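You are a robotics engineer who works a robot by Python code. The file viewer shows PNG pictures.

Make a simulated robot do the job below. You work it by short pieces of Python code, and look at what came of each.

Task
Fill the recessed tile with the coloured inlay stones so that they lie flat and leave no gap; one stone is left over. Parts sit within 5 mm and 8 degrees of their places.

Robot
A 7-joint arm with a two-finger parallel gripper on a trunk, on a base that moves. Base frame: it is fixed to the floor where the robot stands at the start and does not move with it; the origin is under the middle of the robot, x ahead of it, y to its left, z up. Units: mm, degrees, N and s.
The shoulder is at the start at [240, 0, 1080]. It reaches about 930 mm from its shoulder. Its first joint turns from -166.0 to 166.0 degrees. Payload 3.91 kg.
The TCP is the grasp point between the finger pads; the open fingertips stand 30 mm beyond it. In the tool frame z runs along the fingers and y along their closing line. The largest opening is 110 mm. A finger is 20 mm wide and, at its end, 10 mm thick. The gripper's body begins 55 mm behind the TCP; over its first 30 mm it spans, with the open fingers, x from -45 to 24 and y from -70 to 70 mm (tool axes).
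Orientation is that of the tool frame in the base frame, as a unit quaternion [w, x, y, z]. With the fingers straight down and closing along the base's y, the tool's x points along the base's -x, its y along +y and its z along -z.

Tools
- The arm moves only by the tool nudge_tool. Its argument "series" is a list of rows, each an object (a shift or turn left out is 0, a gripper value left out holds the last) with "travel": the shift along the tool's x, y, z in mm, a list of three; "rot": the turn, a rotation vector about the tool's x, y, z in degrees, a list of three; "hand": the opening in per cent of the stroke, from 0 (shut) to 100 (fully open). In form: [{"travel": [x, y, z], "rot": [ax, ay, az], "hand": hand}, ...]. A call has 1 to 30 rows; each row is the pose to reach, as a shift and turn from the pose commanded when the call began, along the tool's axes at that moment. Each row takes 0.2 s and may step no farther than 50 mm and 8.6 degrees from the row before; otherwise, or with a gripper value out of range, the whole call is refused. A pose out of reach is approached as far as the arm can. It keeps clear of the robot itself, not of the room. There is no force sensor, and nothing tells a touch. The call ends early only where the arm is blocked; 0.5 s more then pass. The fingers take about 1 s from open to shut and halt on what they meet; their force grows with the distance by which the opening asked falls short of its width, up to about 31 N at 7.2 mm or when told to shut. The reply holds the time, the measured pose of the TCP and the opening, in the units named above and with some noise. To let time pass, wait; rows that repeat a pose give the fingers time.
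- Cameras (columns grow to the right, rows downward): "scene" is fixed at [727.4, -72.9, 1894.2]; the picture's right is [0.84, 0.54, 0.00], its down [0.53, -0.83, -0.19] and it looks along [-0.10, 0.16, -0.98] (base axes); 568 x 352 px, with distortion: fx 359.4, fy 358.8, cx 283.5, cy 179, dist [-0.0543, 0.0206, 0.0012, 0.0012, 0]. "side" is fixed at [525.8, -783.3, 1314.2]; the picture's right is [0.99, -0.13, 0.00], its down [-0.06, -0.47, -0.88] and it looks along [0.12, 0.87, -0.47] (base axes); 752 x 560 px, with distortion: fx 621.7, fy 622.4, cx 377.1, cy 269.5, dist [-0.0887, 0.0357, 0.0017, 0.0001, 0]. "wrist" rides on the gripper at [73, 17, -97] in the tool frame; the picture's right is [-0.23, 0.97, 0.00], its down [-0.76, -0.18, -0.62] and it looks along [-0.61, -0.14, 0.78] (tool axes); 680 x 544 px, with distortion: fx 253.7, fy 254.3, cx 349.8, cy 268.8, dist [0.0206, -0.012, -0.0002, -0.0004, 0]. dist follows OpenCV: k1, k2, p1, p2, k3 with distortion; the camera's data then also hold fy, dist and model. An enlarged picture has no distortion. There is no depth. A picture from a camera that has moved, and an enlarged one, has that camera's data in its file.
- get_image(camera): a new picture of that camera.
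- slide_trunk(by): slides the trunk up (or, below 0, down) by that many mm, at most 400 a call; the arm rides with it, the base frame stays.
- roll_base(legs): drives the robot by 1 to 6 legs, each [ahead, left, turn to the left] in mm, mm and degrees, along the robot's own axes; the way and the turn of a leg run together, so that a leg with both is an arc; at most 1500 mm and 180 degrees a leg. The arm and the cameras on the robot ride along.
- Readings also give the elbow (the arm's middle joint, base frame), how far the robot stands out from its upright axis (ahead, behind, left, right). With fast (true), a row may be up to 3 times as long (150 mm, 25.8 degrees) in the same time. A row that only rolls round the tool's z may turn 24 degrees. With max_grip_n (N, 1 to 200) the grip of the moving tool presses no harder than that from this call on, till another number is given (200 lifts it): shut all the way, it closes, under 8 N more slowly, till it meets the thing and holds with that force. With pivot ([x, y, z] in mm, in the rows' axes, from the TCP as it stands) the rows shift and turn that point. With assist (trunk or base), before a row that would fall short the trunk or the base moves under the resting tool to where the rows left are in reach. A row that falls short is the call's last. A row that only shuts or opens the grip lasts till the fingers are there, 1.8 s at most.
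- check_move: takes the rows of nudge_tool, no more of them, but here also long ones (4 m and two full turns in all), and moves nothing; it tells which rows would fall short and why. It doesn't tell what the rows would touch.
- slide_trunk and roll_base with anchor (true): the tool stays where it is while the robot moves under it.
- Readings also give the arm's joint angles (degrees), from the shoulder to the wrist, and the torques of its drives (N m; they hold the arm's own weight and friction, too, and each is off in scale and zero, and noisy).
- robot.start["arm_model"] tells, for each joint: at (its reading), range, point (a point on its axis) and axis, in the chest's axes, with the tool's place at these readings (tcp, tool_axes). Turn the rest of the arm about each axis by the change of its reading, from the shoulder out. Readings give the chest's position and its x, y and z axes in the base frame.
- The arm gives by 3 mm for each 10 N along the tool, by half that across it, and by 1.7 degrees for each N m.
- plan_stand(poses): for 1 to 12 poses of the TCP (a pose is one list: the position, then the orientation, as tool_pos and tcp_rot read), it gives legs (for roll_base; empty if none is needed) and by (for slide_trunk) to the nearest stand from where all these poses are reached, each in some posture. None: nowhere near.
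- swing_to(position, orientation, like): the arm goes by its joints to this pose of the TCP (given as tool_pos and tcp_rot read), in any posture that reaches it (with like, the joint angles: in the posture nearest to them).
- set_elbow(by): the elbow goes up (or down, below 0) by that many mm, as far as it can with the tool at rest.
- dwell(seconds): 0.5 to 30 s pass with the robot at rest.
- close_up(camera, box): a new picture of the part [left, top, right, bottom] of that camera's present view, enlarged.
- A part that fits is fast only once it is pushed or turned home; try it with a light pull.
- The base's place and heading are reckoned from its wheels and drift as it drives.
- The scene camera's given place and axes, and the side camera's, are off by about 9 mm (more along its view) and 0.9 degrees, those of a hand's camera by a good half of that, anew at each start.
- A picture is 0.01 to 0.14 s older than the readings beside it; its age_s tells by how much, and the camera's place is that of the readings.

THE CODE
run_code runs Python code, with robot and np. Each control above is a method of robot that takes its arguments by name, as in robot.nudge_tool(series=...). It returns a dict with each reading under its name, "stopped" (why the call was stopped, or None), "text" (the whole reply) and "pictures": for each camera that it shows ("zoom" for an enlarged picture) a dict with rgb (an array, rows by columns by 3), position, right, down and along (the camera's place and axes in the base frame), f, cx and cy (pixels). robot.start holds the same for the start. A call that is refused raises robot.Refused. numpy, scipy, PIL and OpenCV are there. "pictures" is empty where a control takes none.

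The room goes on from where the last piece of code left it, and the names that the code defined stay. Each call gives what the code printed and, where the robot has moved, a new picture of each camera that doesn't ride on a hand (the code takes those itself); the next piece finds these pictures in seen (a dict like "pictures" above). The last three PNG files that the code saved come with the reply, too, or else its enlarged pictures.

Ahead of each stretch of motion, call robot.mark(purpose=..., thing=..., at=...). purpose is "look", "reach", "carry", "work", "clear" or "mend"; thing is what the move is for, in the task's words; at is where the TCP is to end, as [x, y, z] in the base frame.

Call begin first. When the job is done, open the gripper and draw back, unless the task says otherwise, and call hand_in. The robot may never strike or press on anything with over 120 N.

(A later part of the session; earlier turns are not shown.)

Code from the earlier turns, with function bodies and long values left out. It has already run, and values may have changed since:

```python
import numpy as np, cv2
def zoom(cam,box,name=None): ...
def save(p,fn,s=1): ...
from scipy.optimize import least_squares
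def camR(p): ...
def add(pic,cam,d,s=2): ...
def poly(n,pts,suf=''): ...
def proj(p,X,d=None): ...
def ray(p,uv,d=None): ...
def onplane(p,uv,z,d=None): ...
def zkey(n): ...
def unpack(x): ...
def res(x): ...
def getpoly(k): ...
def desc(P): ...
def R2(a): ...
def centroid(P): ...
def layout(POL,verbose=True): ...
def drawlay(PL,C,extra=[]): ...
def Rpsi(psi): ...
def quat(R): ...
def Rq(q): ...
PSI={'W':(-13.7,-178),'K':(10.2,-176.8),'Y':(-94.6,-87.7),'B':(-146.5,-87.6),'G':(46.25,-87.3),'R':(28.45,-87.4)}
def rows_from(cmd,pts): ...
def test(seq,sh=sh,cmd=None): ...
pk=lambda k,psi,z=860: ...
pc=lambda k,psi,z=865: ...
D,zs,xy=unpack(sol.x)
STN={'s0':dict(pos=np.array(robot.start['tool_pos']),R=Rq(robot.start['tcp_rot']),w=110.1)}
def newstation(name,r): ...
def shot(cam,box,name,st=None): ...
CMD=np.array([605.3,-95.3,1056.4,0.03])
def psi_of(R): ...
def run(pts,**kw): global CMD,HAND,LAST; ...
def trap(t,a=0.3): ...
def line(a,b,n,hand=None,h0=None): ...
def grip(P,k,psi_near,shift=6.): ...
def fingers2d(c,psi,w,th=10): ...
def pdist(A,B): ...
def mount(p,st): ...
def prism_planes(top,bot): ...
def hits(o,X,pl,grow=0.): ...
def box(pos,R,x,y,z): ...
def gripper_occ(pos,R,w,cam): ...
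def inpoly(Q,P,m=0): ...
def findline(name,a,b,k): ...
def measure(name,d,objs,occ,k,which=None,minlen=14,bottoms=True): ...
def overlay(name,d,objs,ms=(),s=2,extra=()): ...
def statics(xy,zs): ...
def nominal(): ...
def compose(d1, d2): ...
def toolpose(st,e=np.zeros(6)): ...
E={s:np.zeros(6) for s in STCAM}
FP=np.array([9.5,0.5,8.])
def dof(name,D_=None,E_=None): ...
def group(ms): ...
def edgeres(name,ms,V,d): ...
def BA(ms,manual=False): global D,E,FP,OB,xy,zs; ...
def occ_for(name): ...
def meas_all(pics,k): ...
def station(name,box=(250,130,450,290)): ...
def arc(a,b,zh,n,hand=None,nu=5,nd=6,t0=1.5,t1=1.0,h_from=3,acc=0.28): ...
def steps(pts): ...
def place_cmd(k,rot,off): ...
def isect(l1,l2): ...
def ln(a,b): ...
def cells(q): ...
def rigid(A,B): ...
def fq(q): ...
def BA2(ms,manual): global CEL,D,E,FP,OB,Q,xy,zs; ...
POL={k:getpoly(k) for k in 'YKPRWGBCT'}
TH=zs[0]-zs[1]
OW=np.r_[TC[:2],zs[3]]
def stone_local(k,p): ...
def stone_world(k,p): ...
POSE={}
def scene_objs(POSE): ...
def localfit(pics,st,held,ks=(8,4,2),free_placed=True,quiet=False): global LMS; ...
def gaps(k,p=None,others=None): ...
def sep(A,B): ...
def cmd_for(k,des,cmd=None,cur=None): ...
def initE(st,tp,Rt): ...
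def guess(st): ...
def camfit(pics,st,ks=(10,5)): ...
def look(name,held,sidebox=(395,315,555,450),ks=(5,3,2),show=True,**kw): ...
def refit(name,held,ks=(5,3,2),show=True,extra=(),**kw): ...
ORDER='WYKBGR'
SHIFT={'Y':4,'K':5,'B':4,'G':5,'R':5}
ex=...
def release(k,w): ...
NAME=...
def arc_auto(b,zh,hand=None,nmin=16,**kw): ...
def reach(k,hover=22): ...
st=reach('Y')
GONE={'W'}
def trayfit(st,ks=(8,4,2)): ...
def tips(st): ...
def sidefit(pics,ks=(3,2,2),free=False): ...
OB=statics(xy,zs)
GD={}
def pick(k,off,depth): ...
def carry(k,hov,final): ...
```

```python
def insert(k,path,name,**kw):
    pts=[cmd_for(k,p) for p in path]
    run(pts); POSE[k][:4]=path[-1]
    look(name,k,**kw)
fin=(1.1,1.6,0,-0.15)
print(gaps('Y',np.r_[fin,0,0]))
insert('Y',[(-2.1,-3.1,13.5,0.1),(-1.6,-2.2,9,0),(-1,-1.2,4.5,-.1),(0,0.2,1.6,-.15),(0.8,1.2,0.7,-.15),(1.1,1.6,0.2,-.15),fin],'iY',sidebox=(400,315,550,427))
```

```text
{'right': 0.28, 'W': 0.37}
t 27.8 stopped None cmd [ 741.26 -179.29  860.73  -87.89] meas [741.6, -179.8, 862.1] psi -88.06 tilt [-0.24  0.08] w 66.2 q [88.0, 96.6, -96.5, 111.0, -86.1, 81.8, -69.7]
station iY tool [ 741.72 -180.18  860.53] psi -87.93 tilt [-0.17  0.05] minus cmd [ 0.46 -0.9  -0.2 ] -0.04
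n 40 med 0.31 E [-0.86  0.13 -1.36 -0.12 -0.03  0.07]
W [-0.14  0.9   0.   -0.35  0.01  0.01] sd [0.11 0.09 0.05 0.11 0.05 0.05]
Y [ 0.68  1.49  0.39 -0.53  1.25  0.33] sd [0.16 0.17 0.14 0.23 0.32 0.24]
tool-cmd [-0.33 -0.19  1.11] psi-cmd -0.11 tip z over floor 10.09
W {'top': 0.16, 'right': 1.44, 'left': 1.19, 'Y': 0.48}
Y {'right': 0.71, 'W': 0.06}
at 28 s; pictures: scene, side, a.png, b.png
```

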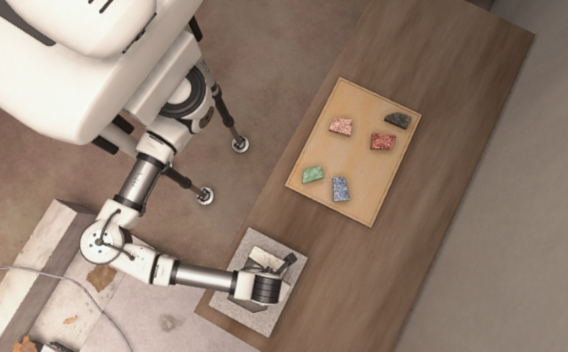

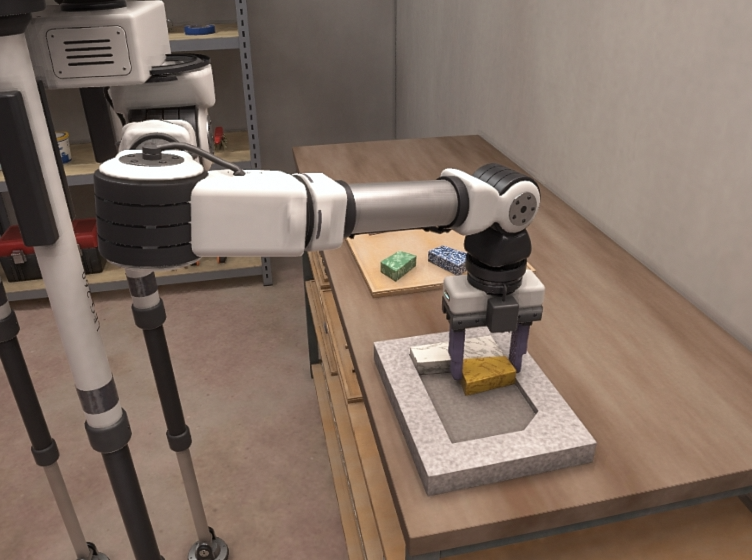

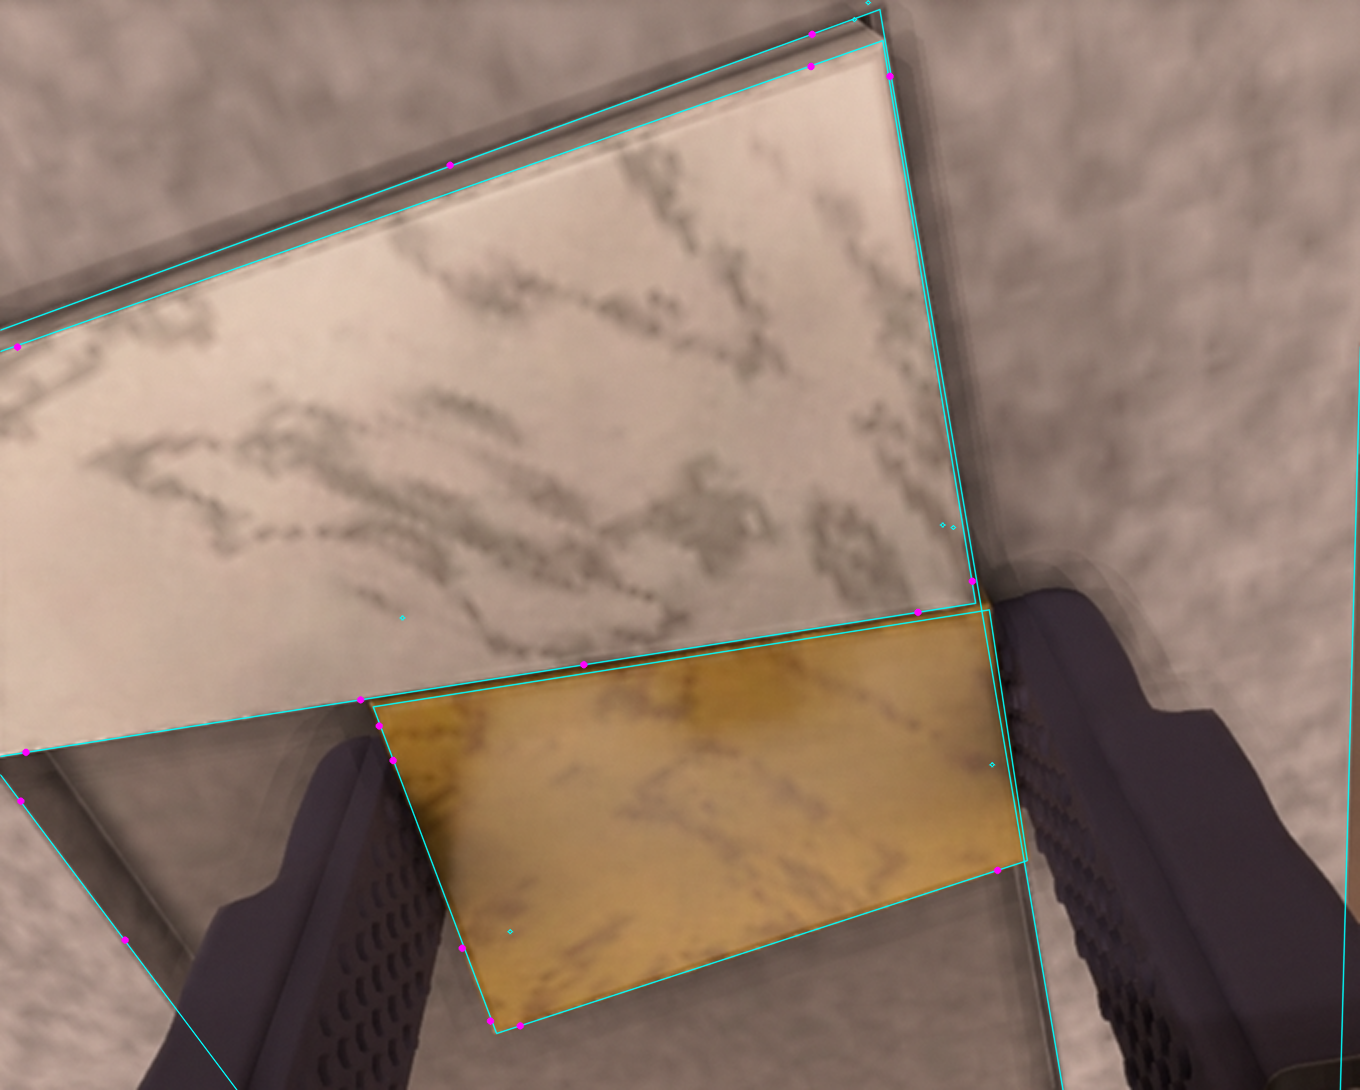

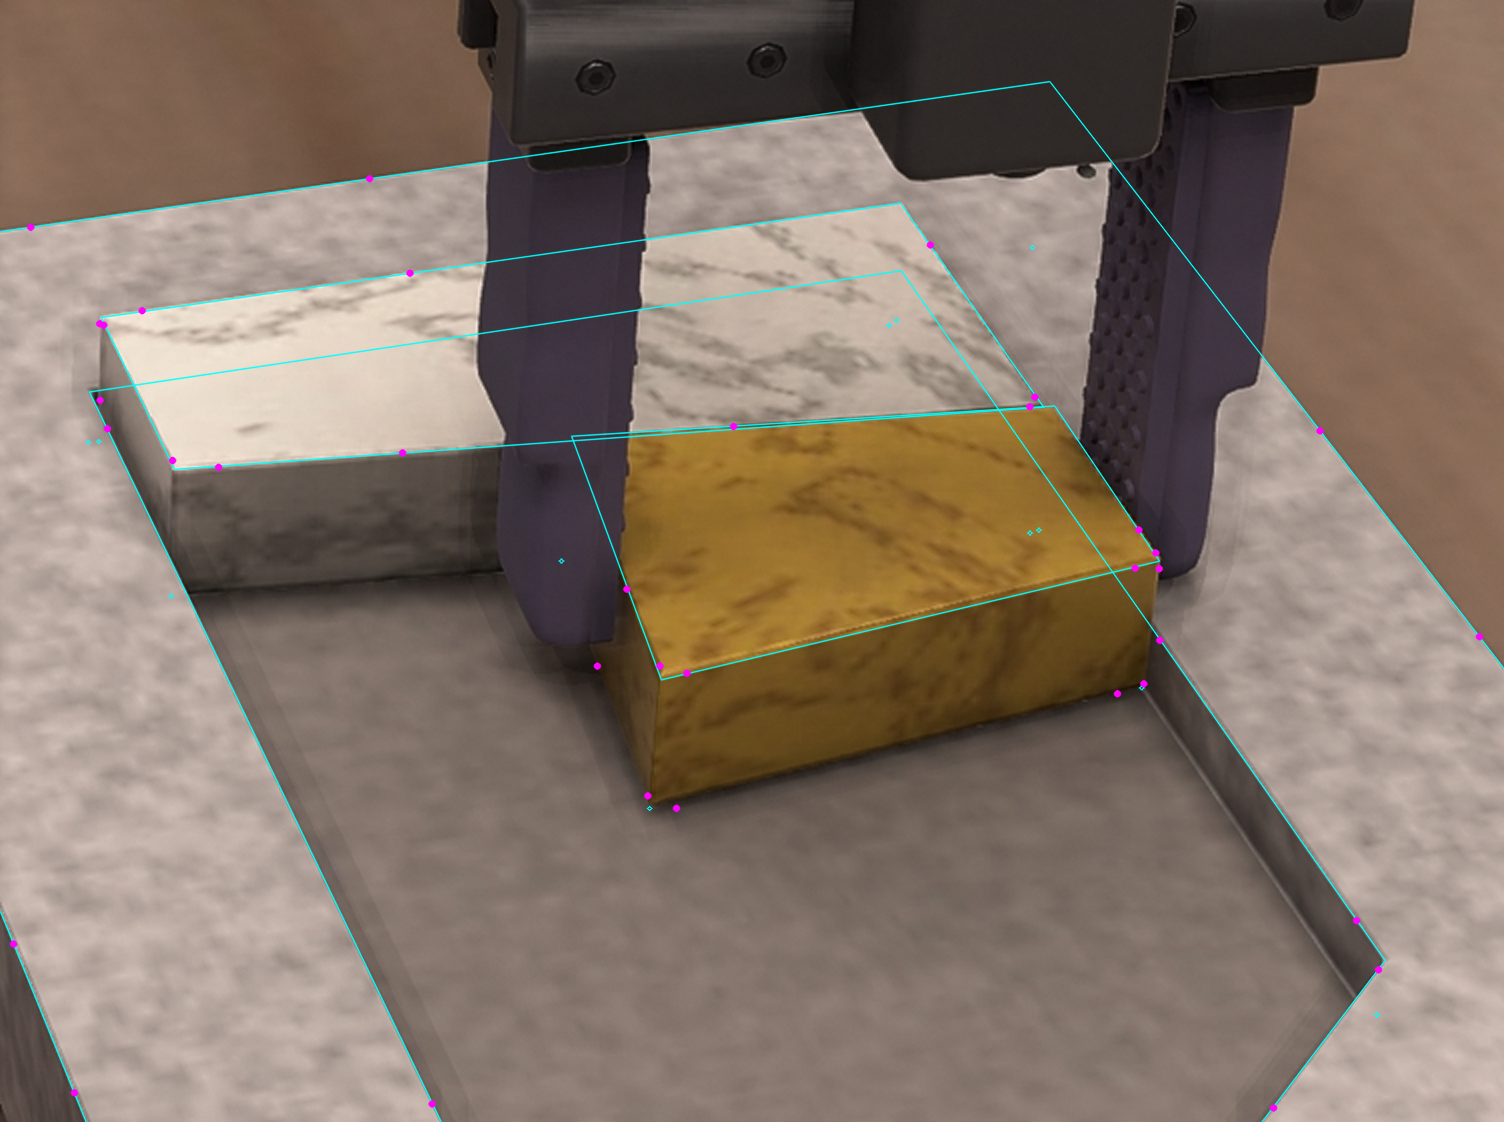

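```python
def reach(k,hover=22):
    c,psi,w=grip(POL[k],k,PSI[k][0],SHIFT[k])
    robot.mark(purpose='reach',thing=NAME[k],at=[float(c[0]),float(c[1]),float(zs[0]+22)])
    pts=arc_auto([*c,zs[0]+30+hover,psi],zs[0]+30+65,hand=w+18,h_from=6); print(len(pts),steps(pts))
    run(pts)
    st='a'+k; station(st,(215,85,485,301)); shot('wrist',[20,0,680,380],'w'+st+'2',st)
    q=proj(robot.start['pictures']['side'],np.r_[c,zs[0]],D['side'])[0]
    shot('side',[q[0]-60,q[1]-55,q[0]+60,q[1]+35],'sd'+st,st)
    off=trayfit(st)
    save(overlay('sd'+st,dof('sd'+st),{k:OB[k]},extra=tips(st)),'b.png')
    return off
def settled(tag):
    shot('side',(400,325,550,450),'sdS'+tag); shot('scene',(222,243,294,318),'scS'+tag)
    for k in POSE: POSE[k][[2,4,5]]=0
    sidefit(['sdS'+tag,'scS'+tag])
    for k in POSE: print(k,gaps(k))
    save(overlay('sdS'+tag,dof('sdS'+tag),scene_objs(POSE),LMS),'c.png')
release('Y',78)
off=reach('K')
settled('Y')
```

```text
t 28.8 stopped None cmd [ 741.26 -179.29  860.73  -87.89] meas [741.8, -179.9, 862.0] psi -88.06 tilt [-0.24  0.08] w 78.1 q [87.9, 96.5, -96.6, 110.9, -86.1, 81.8, -69.7]
21 (np.float64(43.55302027613986), np.float64(6.839792309104716))
t 33.5 stopped None cmd [814.21 444.35 883.09  10.81] meas [815.1, 443.4, 883.7] psi 10.33 tilt [0.23 0.02] w 56.2 q [1.8, 95.0, -94.6, 81.3, -84.6, 86.3, -111.4]
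station aK tool [813.62 444.33 883.41] psi 10.58 tilt [ 0.19 -0.06] minus cmd [-0.58 -0.01  0.32] -0.23
n 23 med 0.36 tool-cmd [-0.01 -0.73  1.29] psi-cmd -0.34
n 26 med 0.13 E [0. 0. 0. 0. 0. 0.]
W [-0.24  0.93  0.   -0.28  0.01  0.  ] sd [0.09 0.13 0.05 0.16 0.05 0.05]
Y [ 0.86  1.77  0.    0.14 -0.   -0.  ] sd [0.1  0.14 0.05 0.18 0.05 0.05]
W {'top': 0.19, 'right': 1.56, 'left': 1.12, 'Y': 0.1}
Y {'right': 0.52, 'W': 0.1}
at 33 s; pictures: scene, side, a.png, b.png, c.png
```

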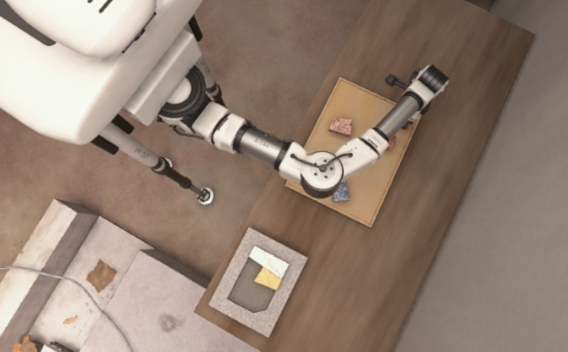

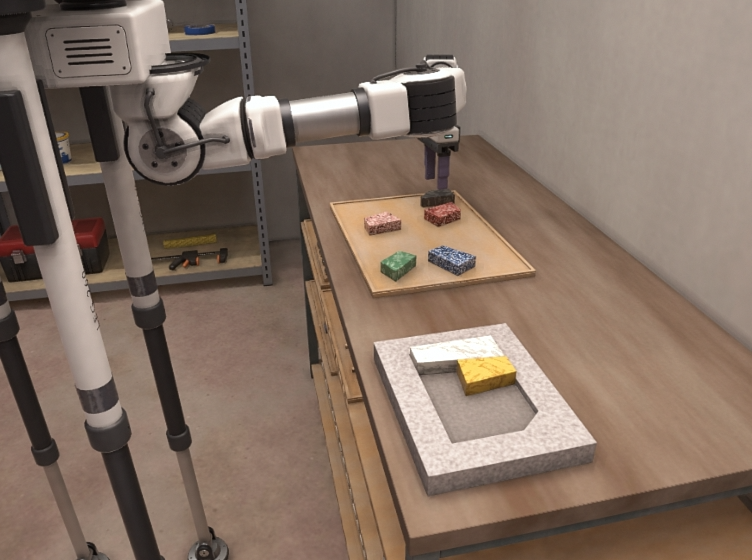

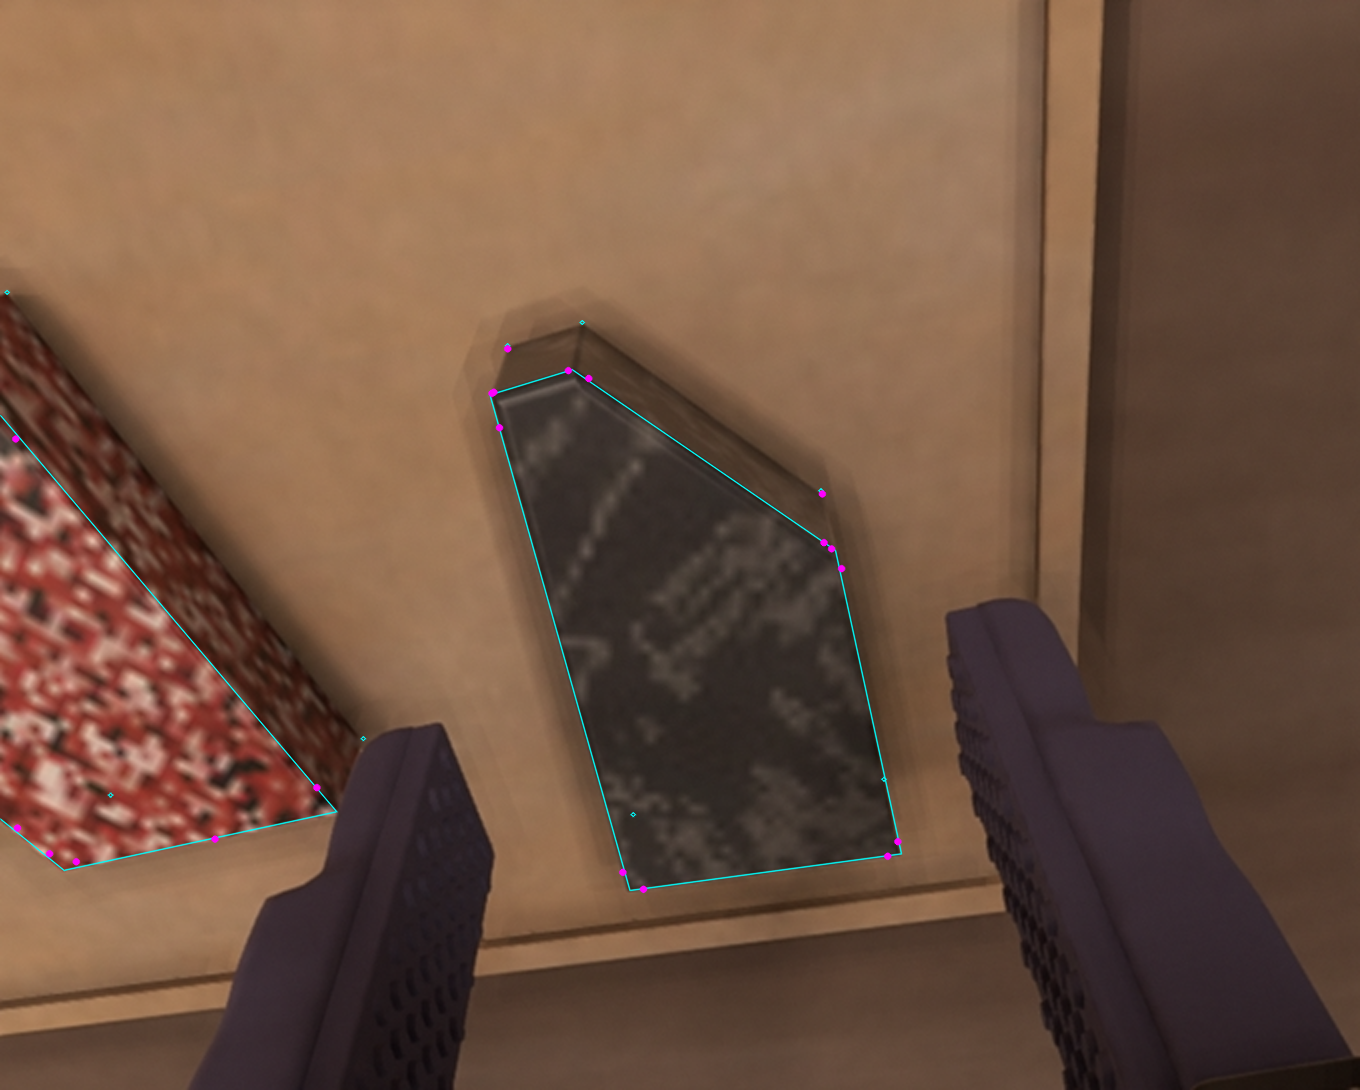

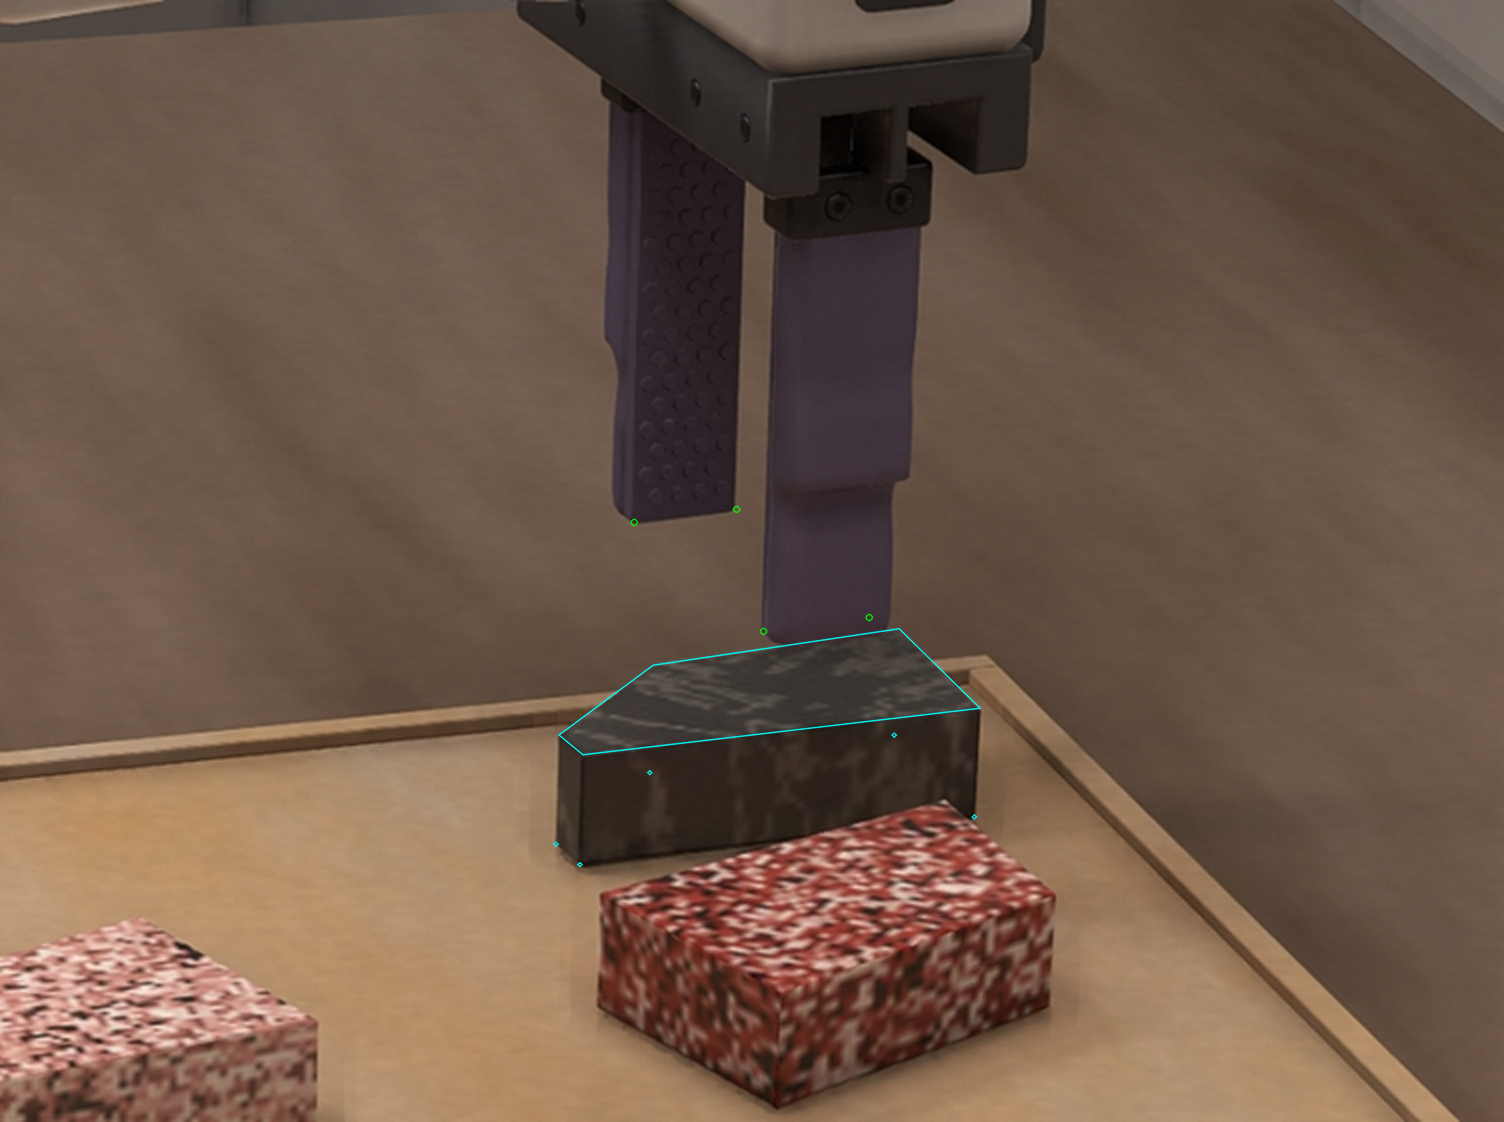

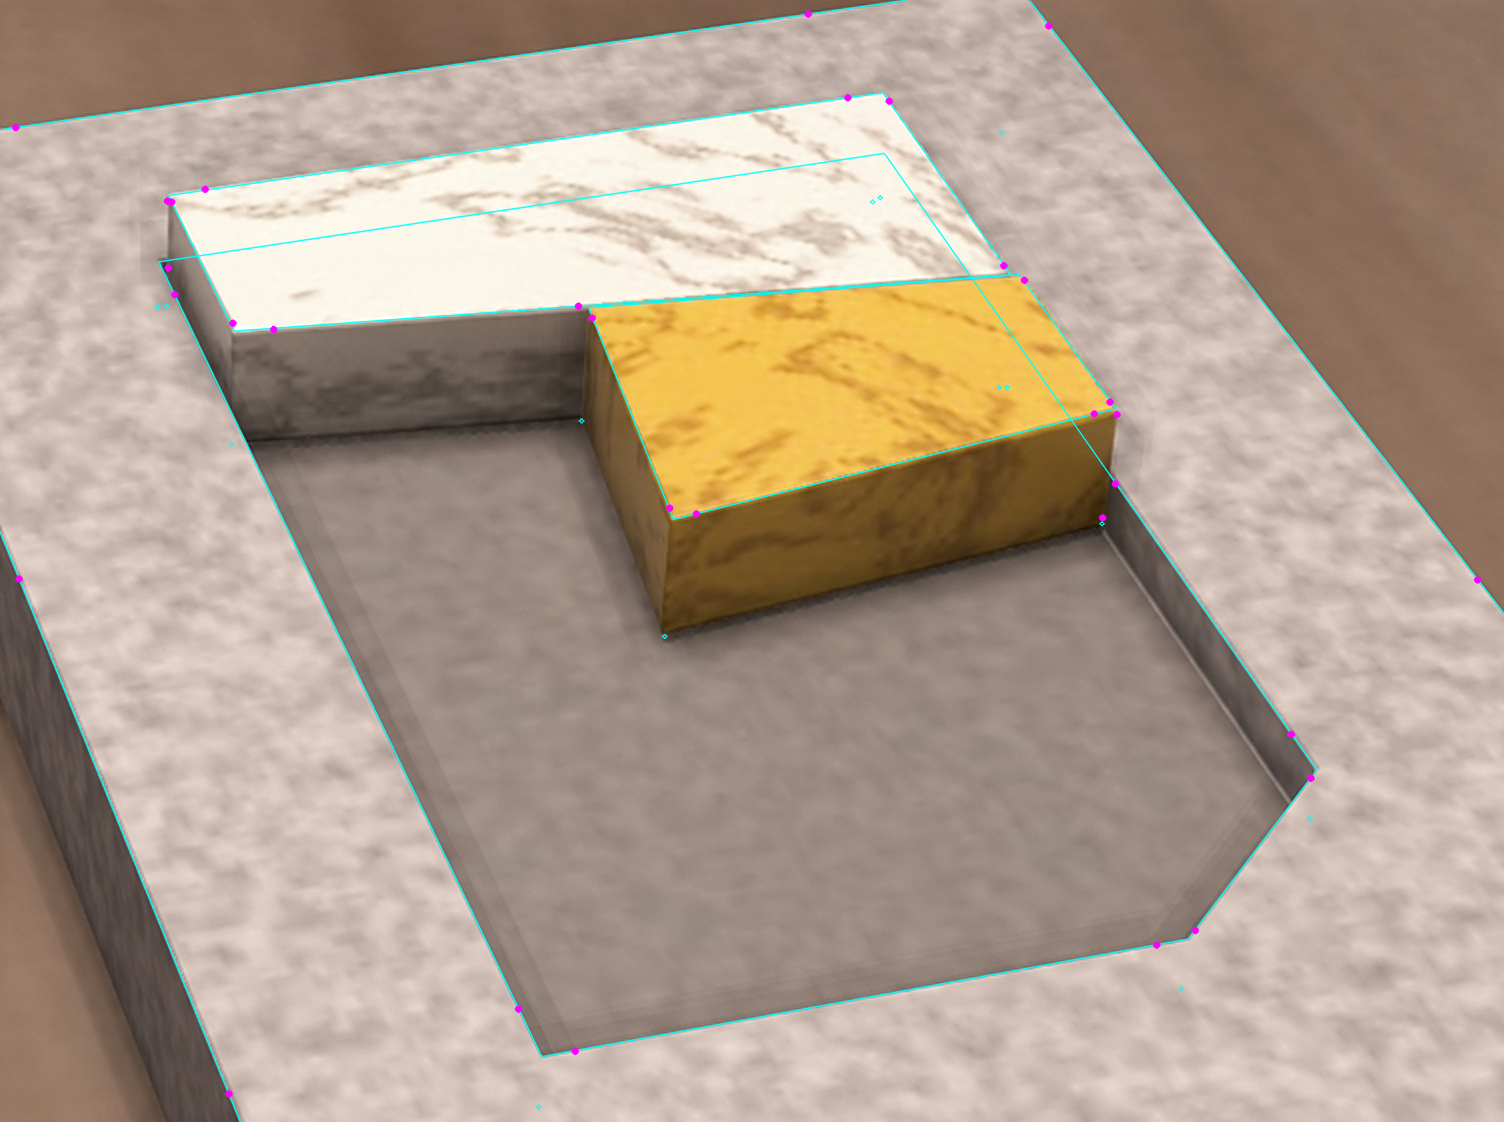

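```python
pick('K',[0.0,-0.6,1.1],8.3)
carry('K',np.array([-2.5,3,14,0.]),0)
look('hY'.replace('Y','K'),'K',sidebox=(405,335,555,447),ks=(8,4,2))
```

```text
t 35.6 stopped None cmd [814.21 444.95 851.69  10.81] meas [814.6, 444.5, 851.8] psi 10.91 tilt [ 0.24 -0.09] w 37.5 q [1.5, 92.7, -96.6, 80.9, -86.5, 84.0, -111.8]
expected width 38.3
station gK tool [814.23 444.68 852.69] psi 10.99 tilt [ 0.24 -0.18] minus cmd [ 0.02 -0.26  0.99] 0.19
28 (np.float64(31.781239316951794), np.float64(8.165313202817117))
t 41.5 stopped None cmd [ 741.07 -264.6   877.28 -176.59] meas [740.8, -265.6, 878.1] psi -176.79 tilt [-0.11 -0.  ] w 37.5 q [90.0, 102.2, -100.0, 99.9, -79.4, 78.3, 4.4]
station hK tool [ 739.41 -266.73  878.54] psi -176.57 tilt [-0.12  0.09] minus cmd [-1.66 -2.13  1.26] 0.02
n 55 med 0.2 E [-1.87 -0.8  -0.45  0.08 -0.05 -0.  ]
W [-0.12  0.99  0.   -0.13  0.    0.01] sd [0.14 0.14 0.05 0.21 0.05 0.05]
Y [ 0.87  1.95  0.01  0.35 -0.    0.01] sd [0.09 0.13 0.05 0.17 0.05 0.05]
K [-2.09  2.98 14.96 -0.21 -0.55  0.42] sd [0.1  0.16 0.18 0.17 0.24 0.31]
tool-cmd [-0.31 -0.36  1.01] psi-cmd -0.01 tip z over floor 26.54
W {'top': 0.3, 'right': 1.5, 'left': 1.27, 'Y': 0.0}
Y {'right': 0.46, 'W': 0.0}
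K {'right': 3.61, 'cut': 4.86, 'bottom': 4.16}
at 42 s; pictures: scene, side, a.png, b.png
```

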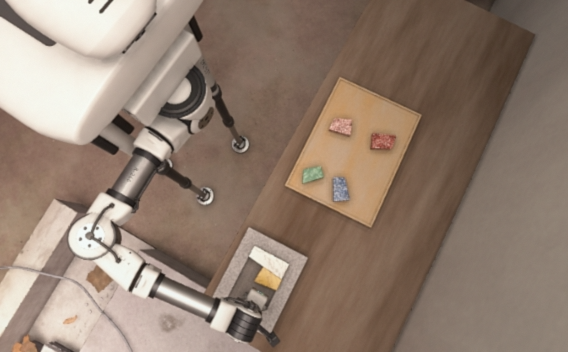

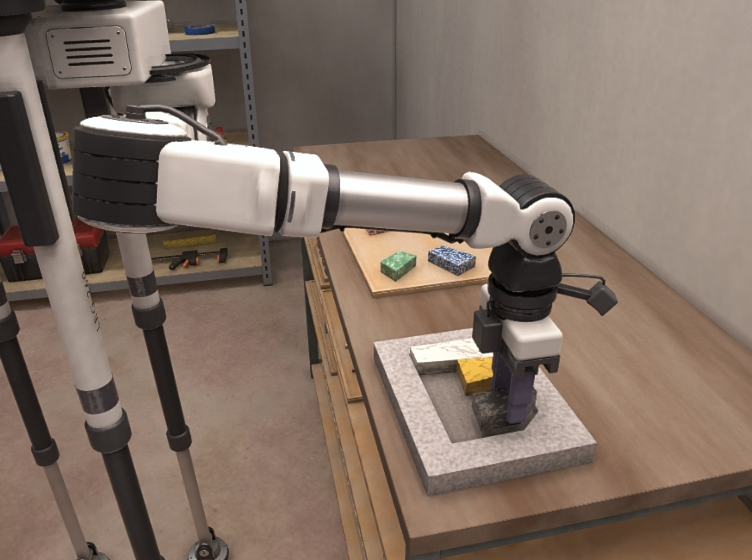

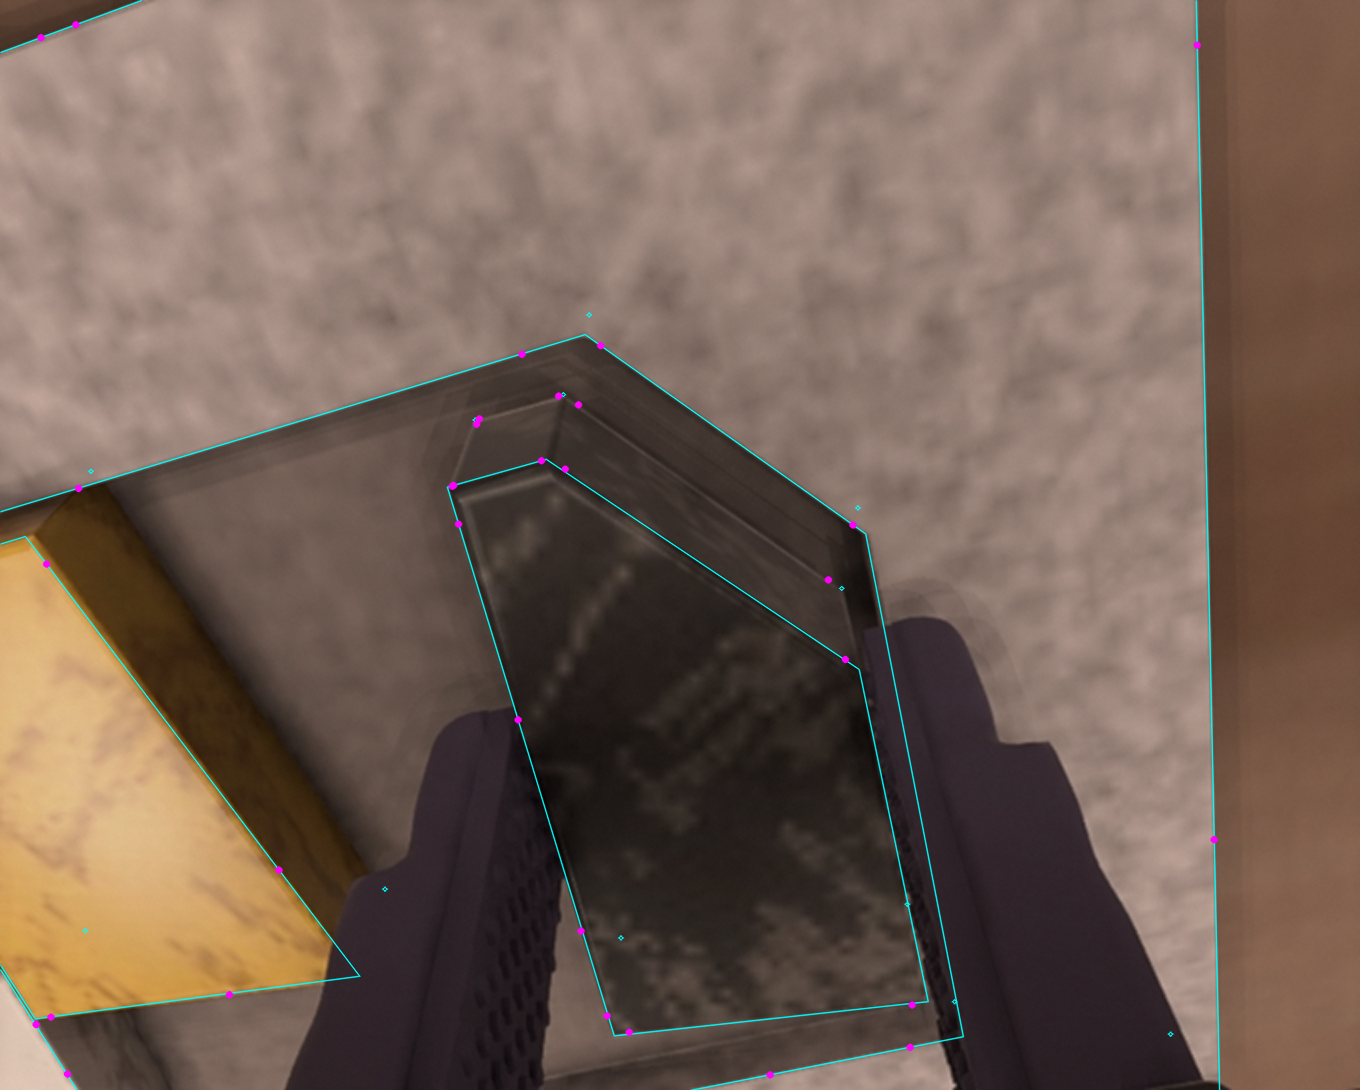

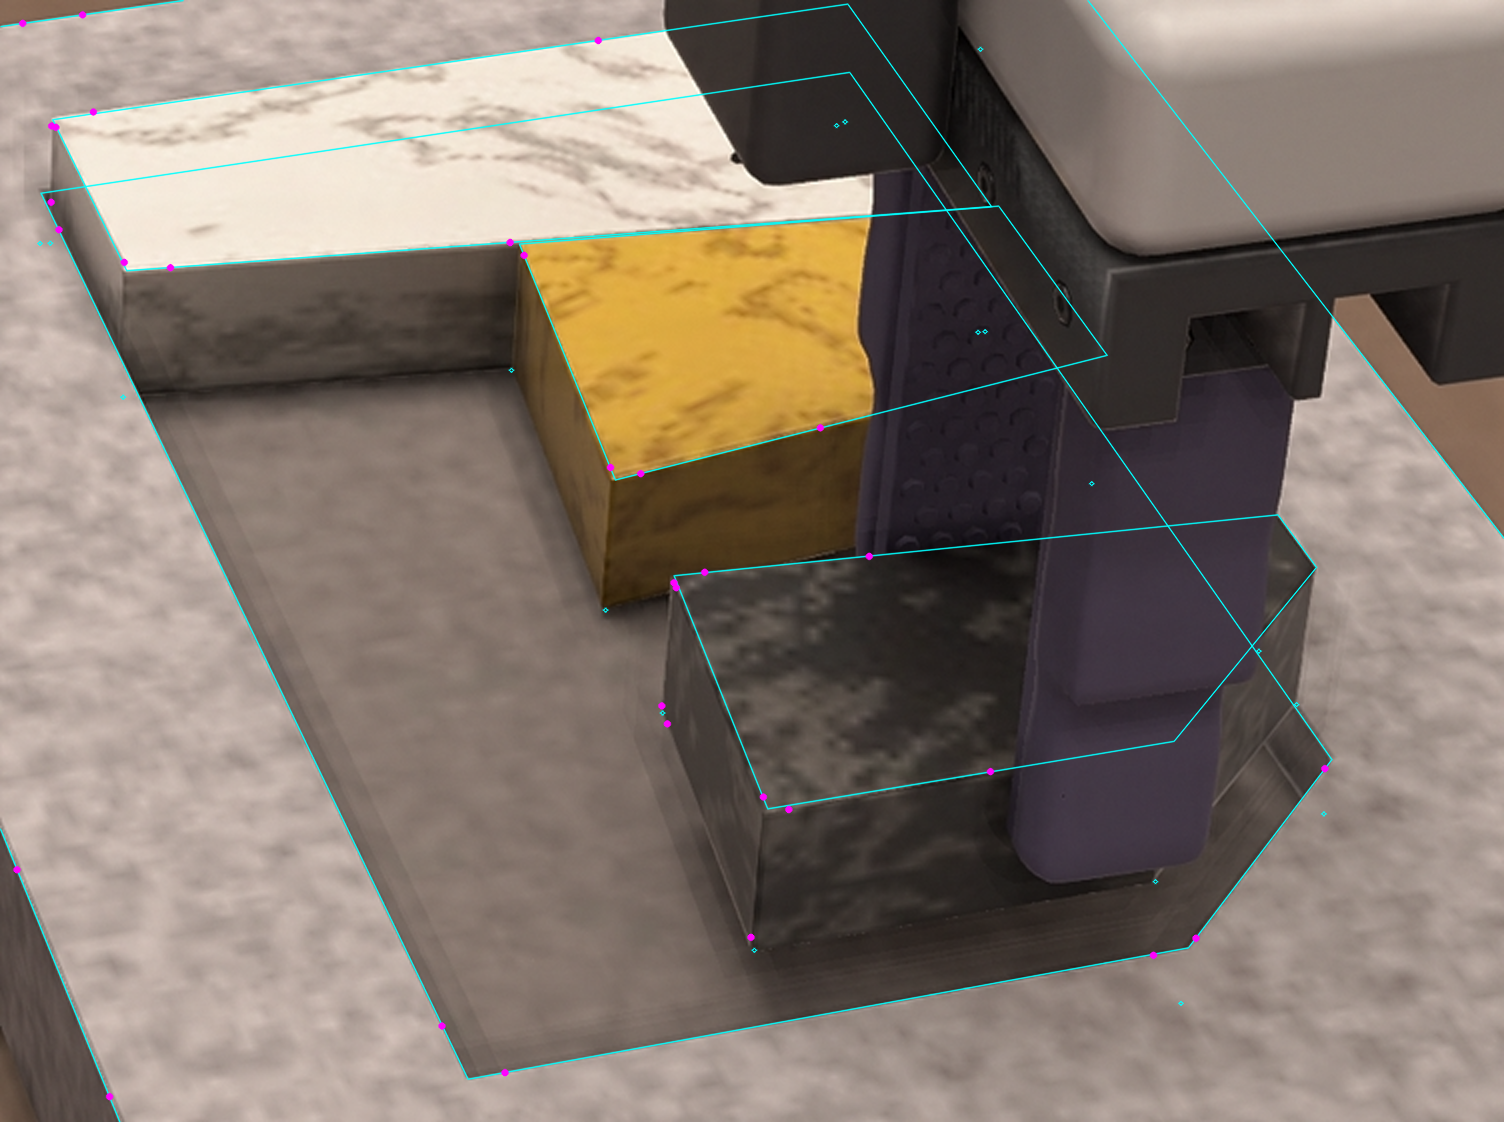

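```python
fin=(1.35,-0.75,0,0)
print(gaps('K',np.r_[fin,0,0]))
insert('K',[(-1.9,2.7,13,-0.1),(-1.5,2.1,8.5,0),(-0.9,1.3,4.2,0),(0.1,0.3,1.6,0),(0.95,-0.45,0.7,0),(1.35,-0.75,0.2,0),fin],'iK',sidebox=(405,340,555,452))
```

```text
{'right': 0.07, 'cut': -0.02, 'bottom': 0.67}
t 43.0 stopped None cmd [ 744.87 -267.96  862.33 -176.38] meas [744.1, -269.1, 862.6] psi -176.68 tilt [-0.11 -0.  ] w 37.5 q [89.1, 101.0, -101.3, 98.7, -80.5, 77.4, 4.0]
station iK tool [ 743.33 -269.87  861.92] psi -176.43 tilt [-0.03  0.06] minus cmd [-1.53 -1.91 -0.41] -0.05
n 42 med 0.25 E [-2.23  0.52 -1.93 -0.   -0.03  0.06]
W [-0.08  1.07  0.    0.05  0.01  0.01] sd [0.15 0.16 0.05 0.26 0.05 0.05]
Y [ 0.86  2.02 -0.    0.39  0.   -0.  ] sd [0.09 0.15 0.05 0.18 0.05 0.05]
K [ 1.21 -0.25  0.21 -0.24 -0.44  0.26] sd [0.1  0.17 0.18 0.25 0.26 0.33]
tool-cmd [-0.37  0.21  1.44] psi-cmd -0.11 tip z over floor 12.01
W {'top': 0.3, 'right': 1.48, 'left': 1.32, 'Y': 0.18}
Y {'right': 0.45, 'W': 0.18}
K {'right': 0.24, 'cut': 0.24, 'bottom': 0.96}
at 43 s; pictures: scene, side, a.png, b.png
```

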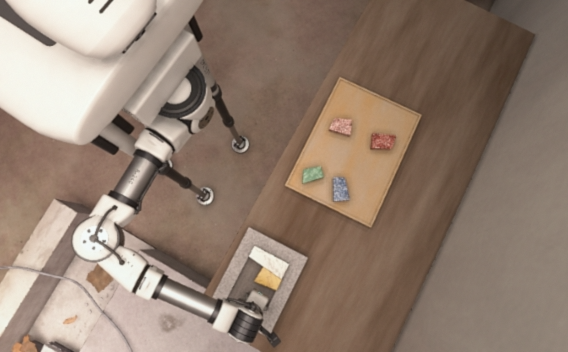

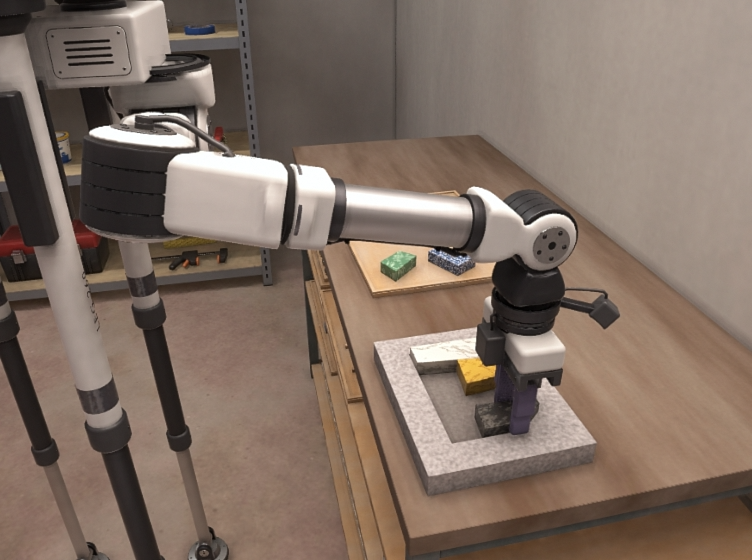

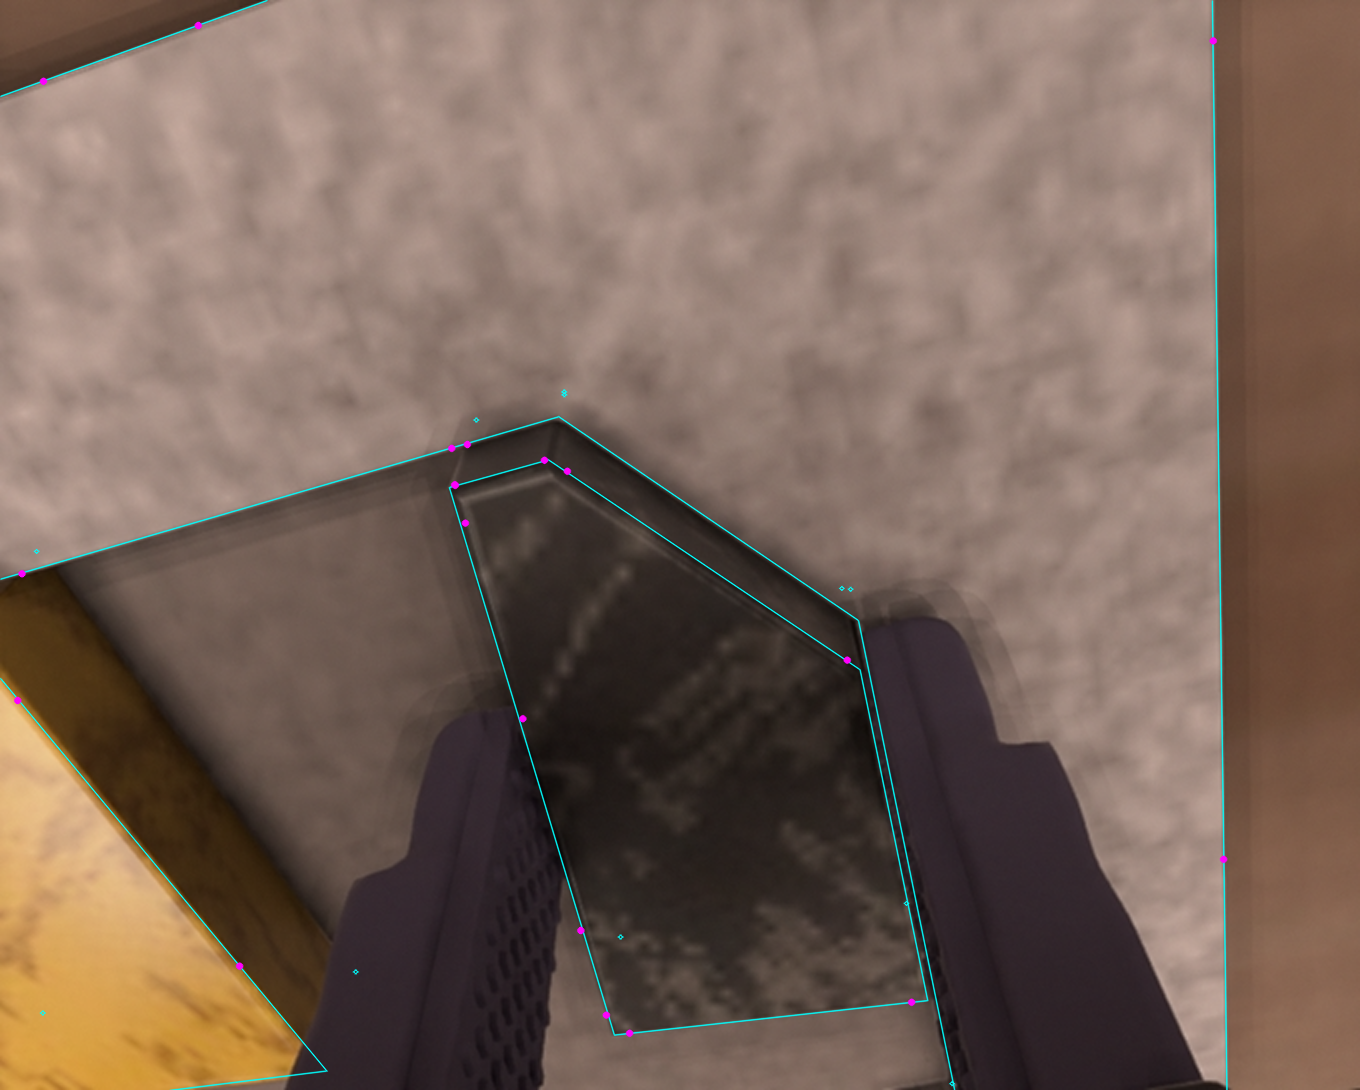

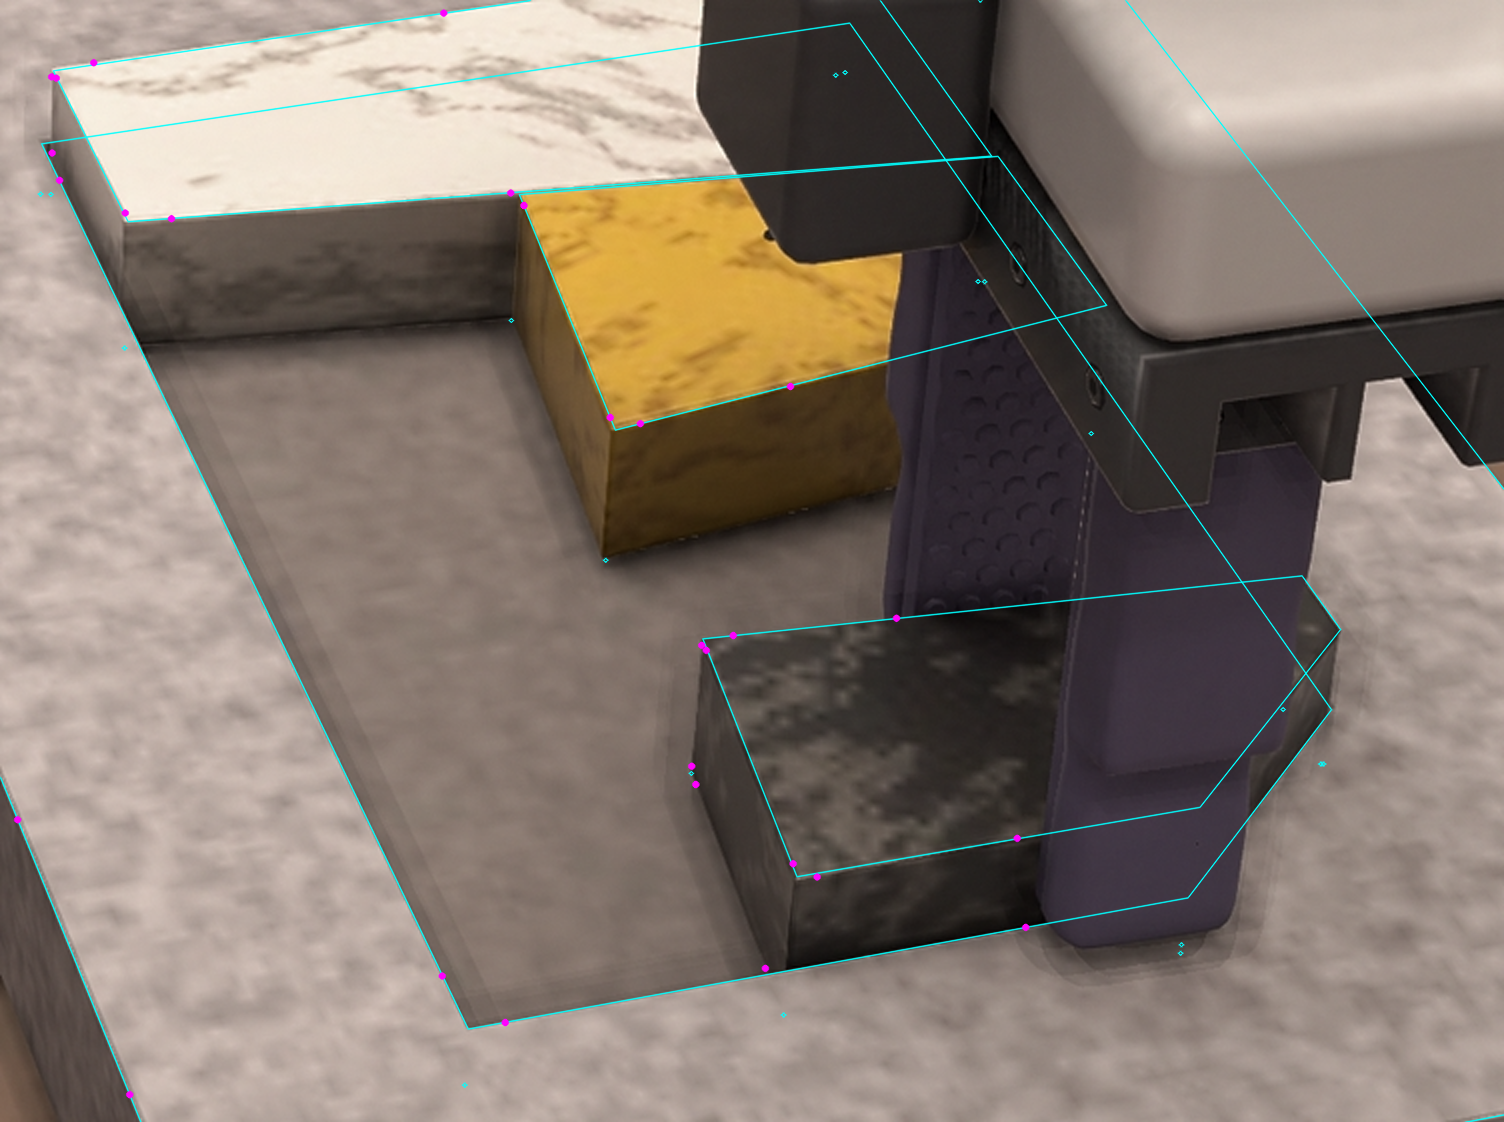

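```python
release('K',51)
off=reach('B')
settled('K')
```

```text
t 43.8 stopped None cmd [ 744.87 -267.96  862.33 -176.38] meas [744.2, -269.1, 862.7] psi -176.68 tilt [-0.11 -0.  ] w 50.9 q [89.1, 101.0, -101.3, 98.7, -80.5, 77.4, 4.0]
16 (np.float64(44.88494705940322), np.float64(3.1685232182264826))
t 47.5 stopped None cmd [ 779.07  154.34  883.09 -146.44] meas [779.0, 153.8, 884.2] psi -146.90 tilt [ 0.03 -0.11] w 89.4 q [47.0, 105.5, -98.5, 117.2, -79.8, 75.6, 34.5]
station aB tool [777.33 152.05 882.81] psi -146.67 tilt [-0.03 -0.02] minus cmd [-1.74 -2.29 -0.28] -0.23
n 24 med 0.25 tool-cmd [-0.9  -0.9   0.74] psi-cmd -0.36
n 36 med 0.34 E [0. 0. 0. 0. 0. 0.]
W [-0.25  0.91  0.   -0.28  0.01 -0.  ] sd [0.1  0.13 0.05 0.16 0.05 0.05]
Y [ 0.88  1.85  0.    0.13 -0.   -0.  ] sd [0.1  0.14 0.05 0.18 0.05 0.05]
K [ 1.27 -0.34 -0.   -0.03 -0.    0.02] sd [0.12 0.14 0.05 0.22 0.05 0.05]
W {'top': 0.21, 'right': 1.57, 'left': 1.11, 'Y': -0.01}
Y {'right': 0.5, 'W': -0.01}
K {'right': 0.15, 'cut': 0.33, 'bottom': 1.07}
at 47 s; pictures: scene, side, a.png, b.png, c.png
```

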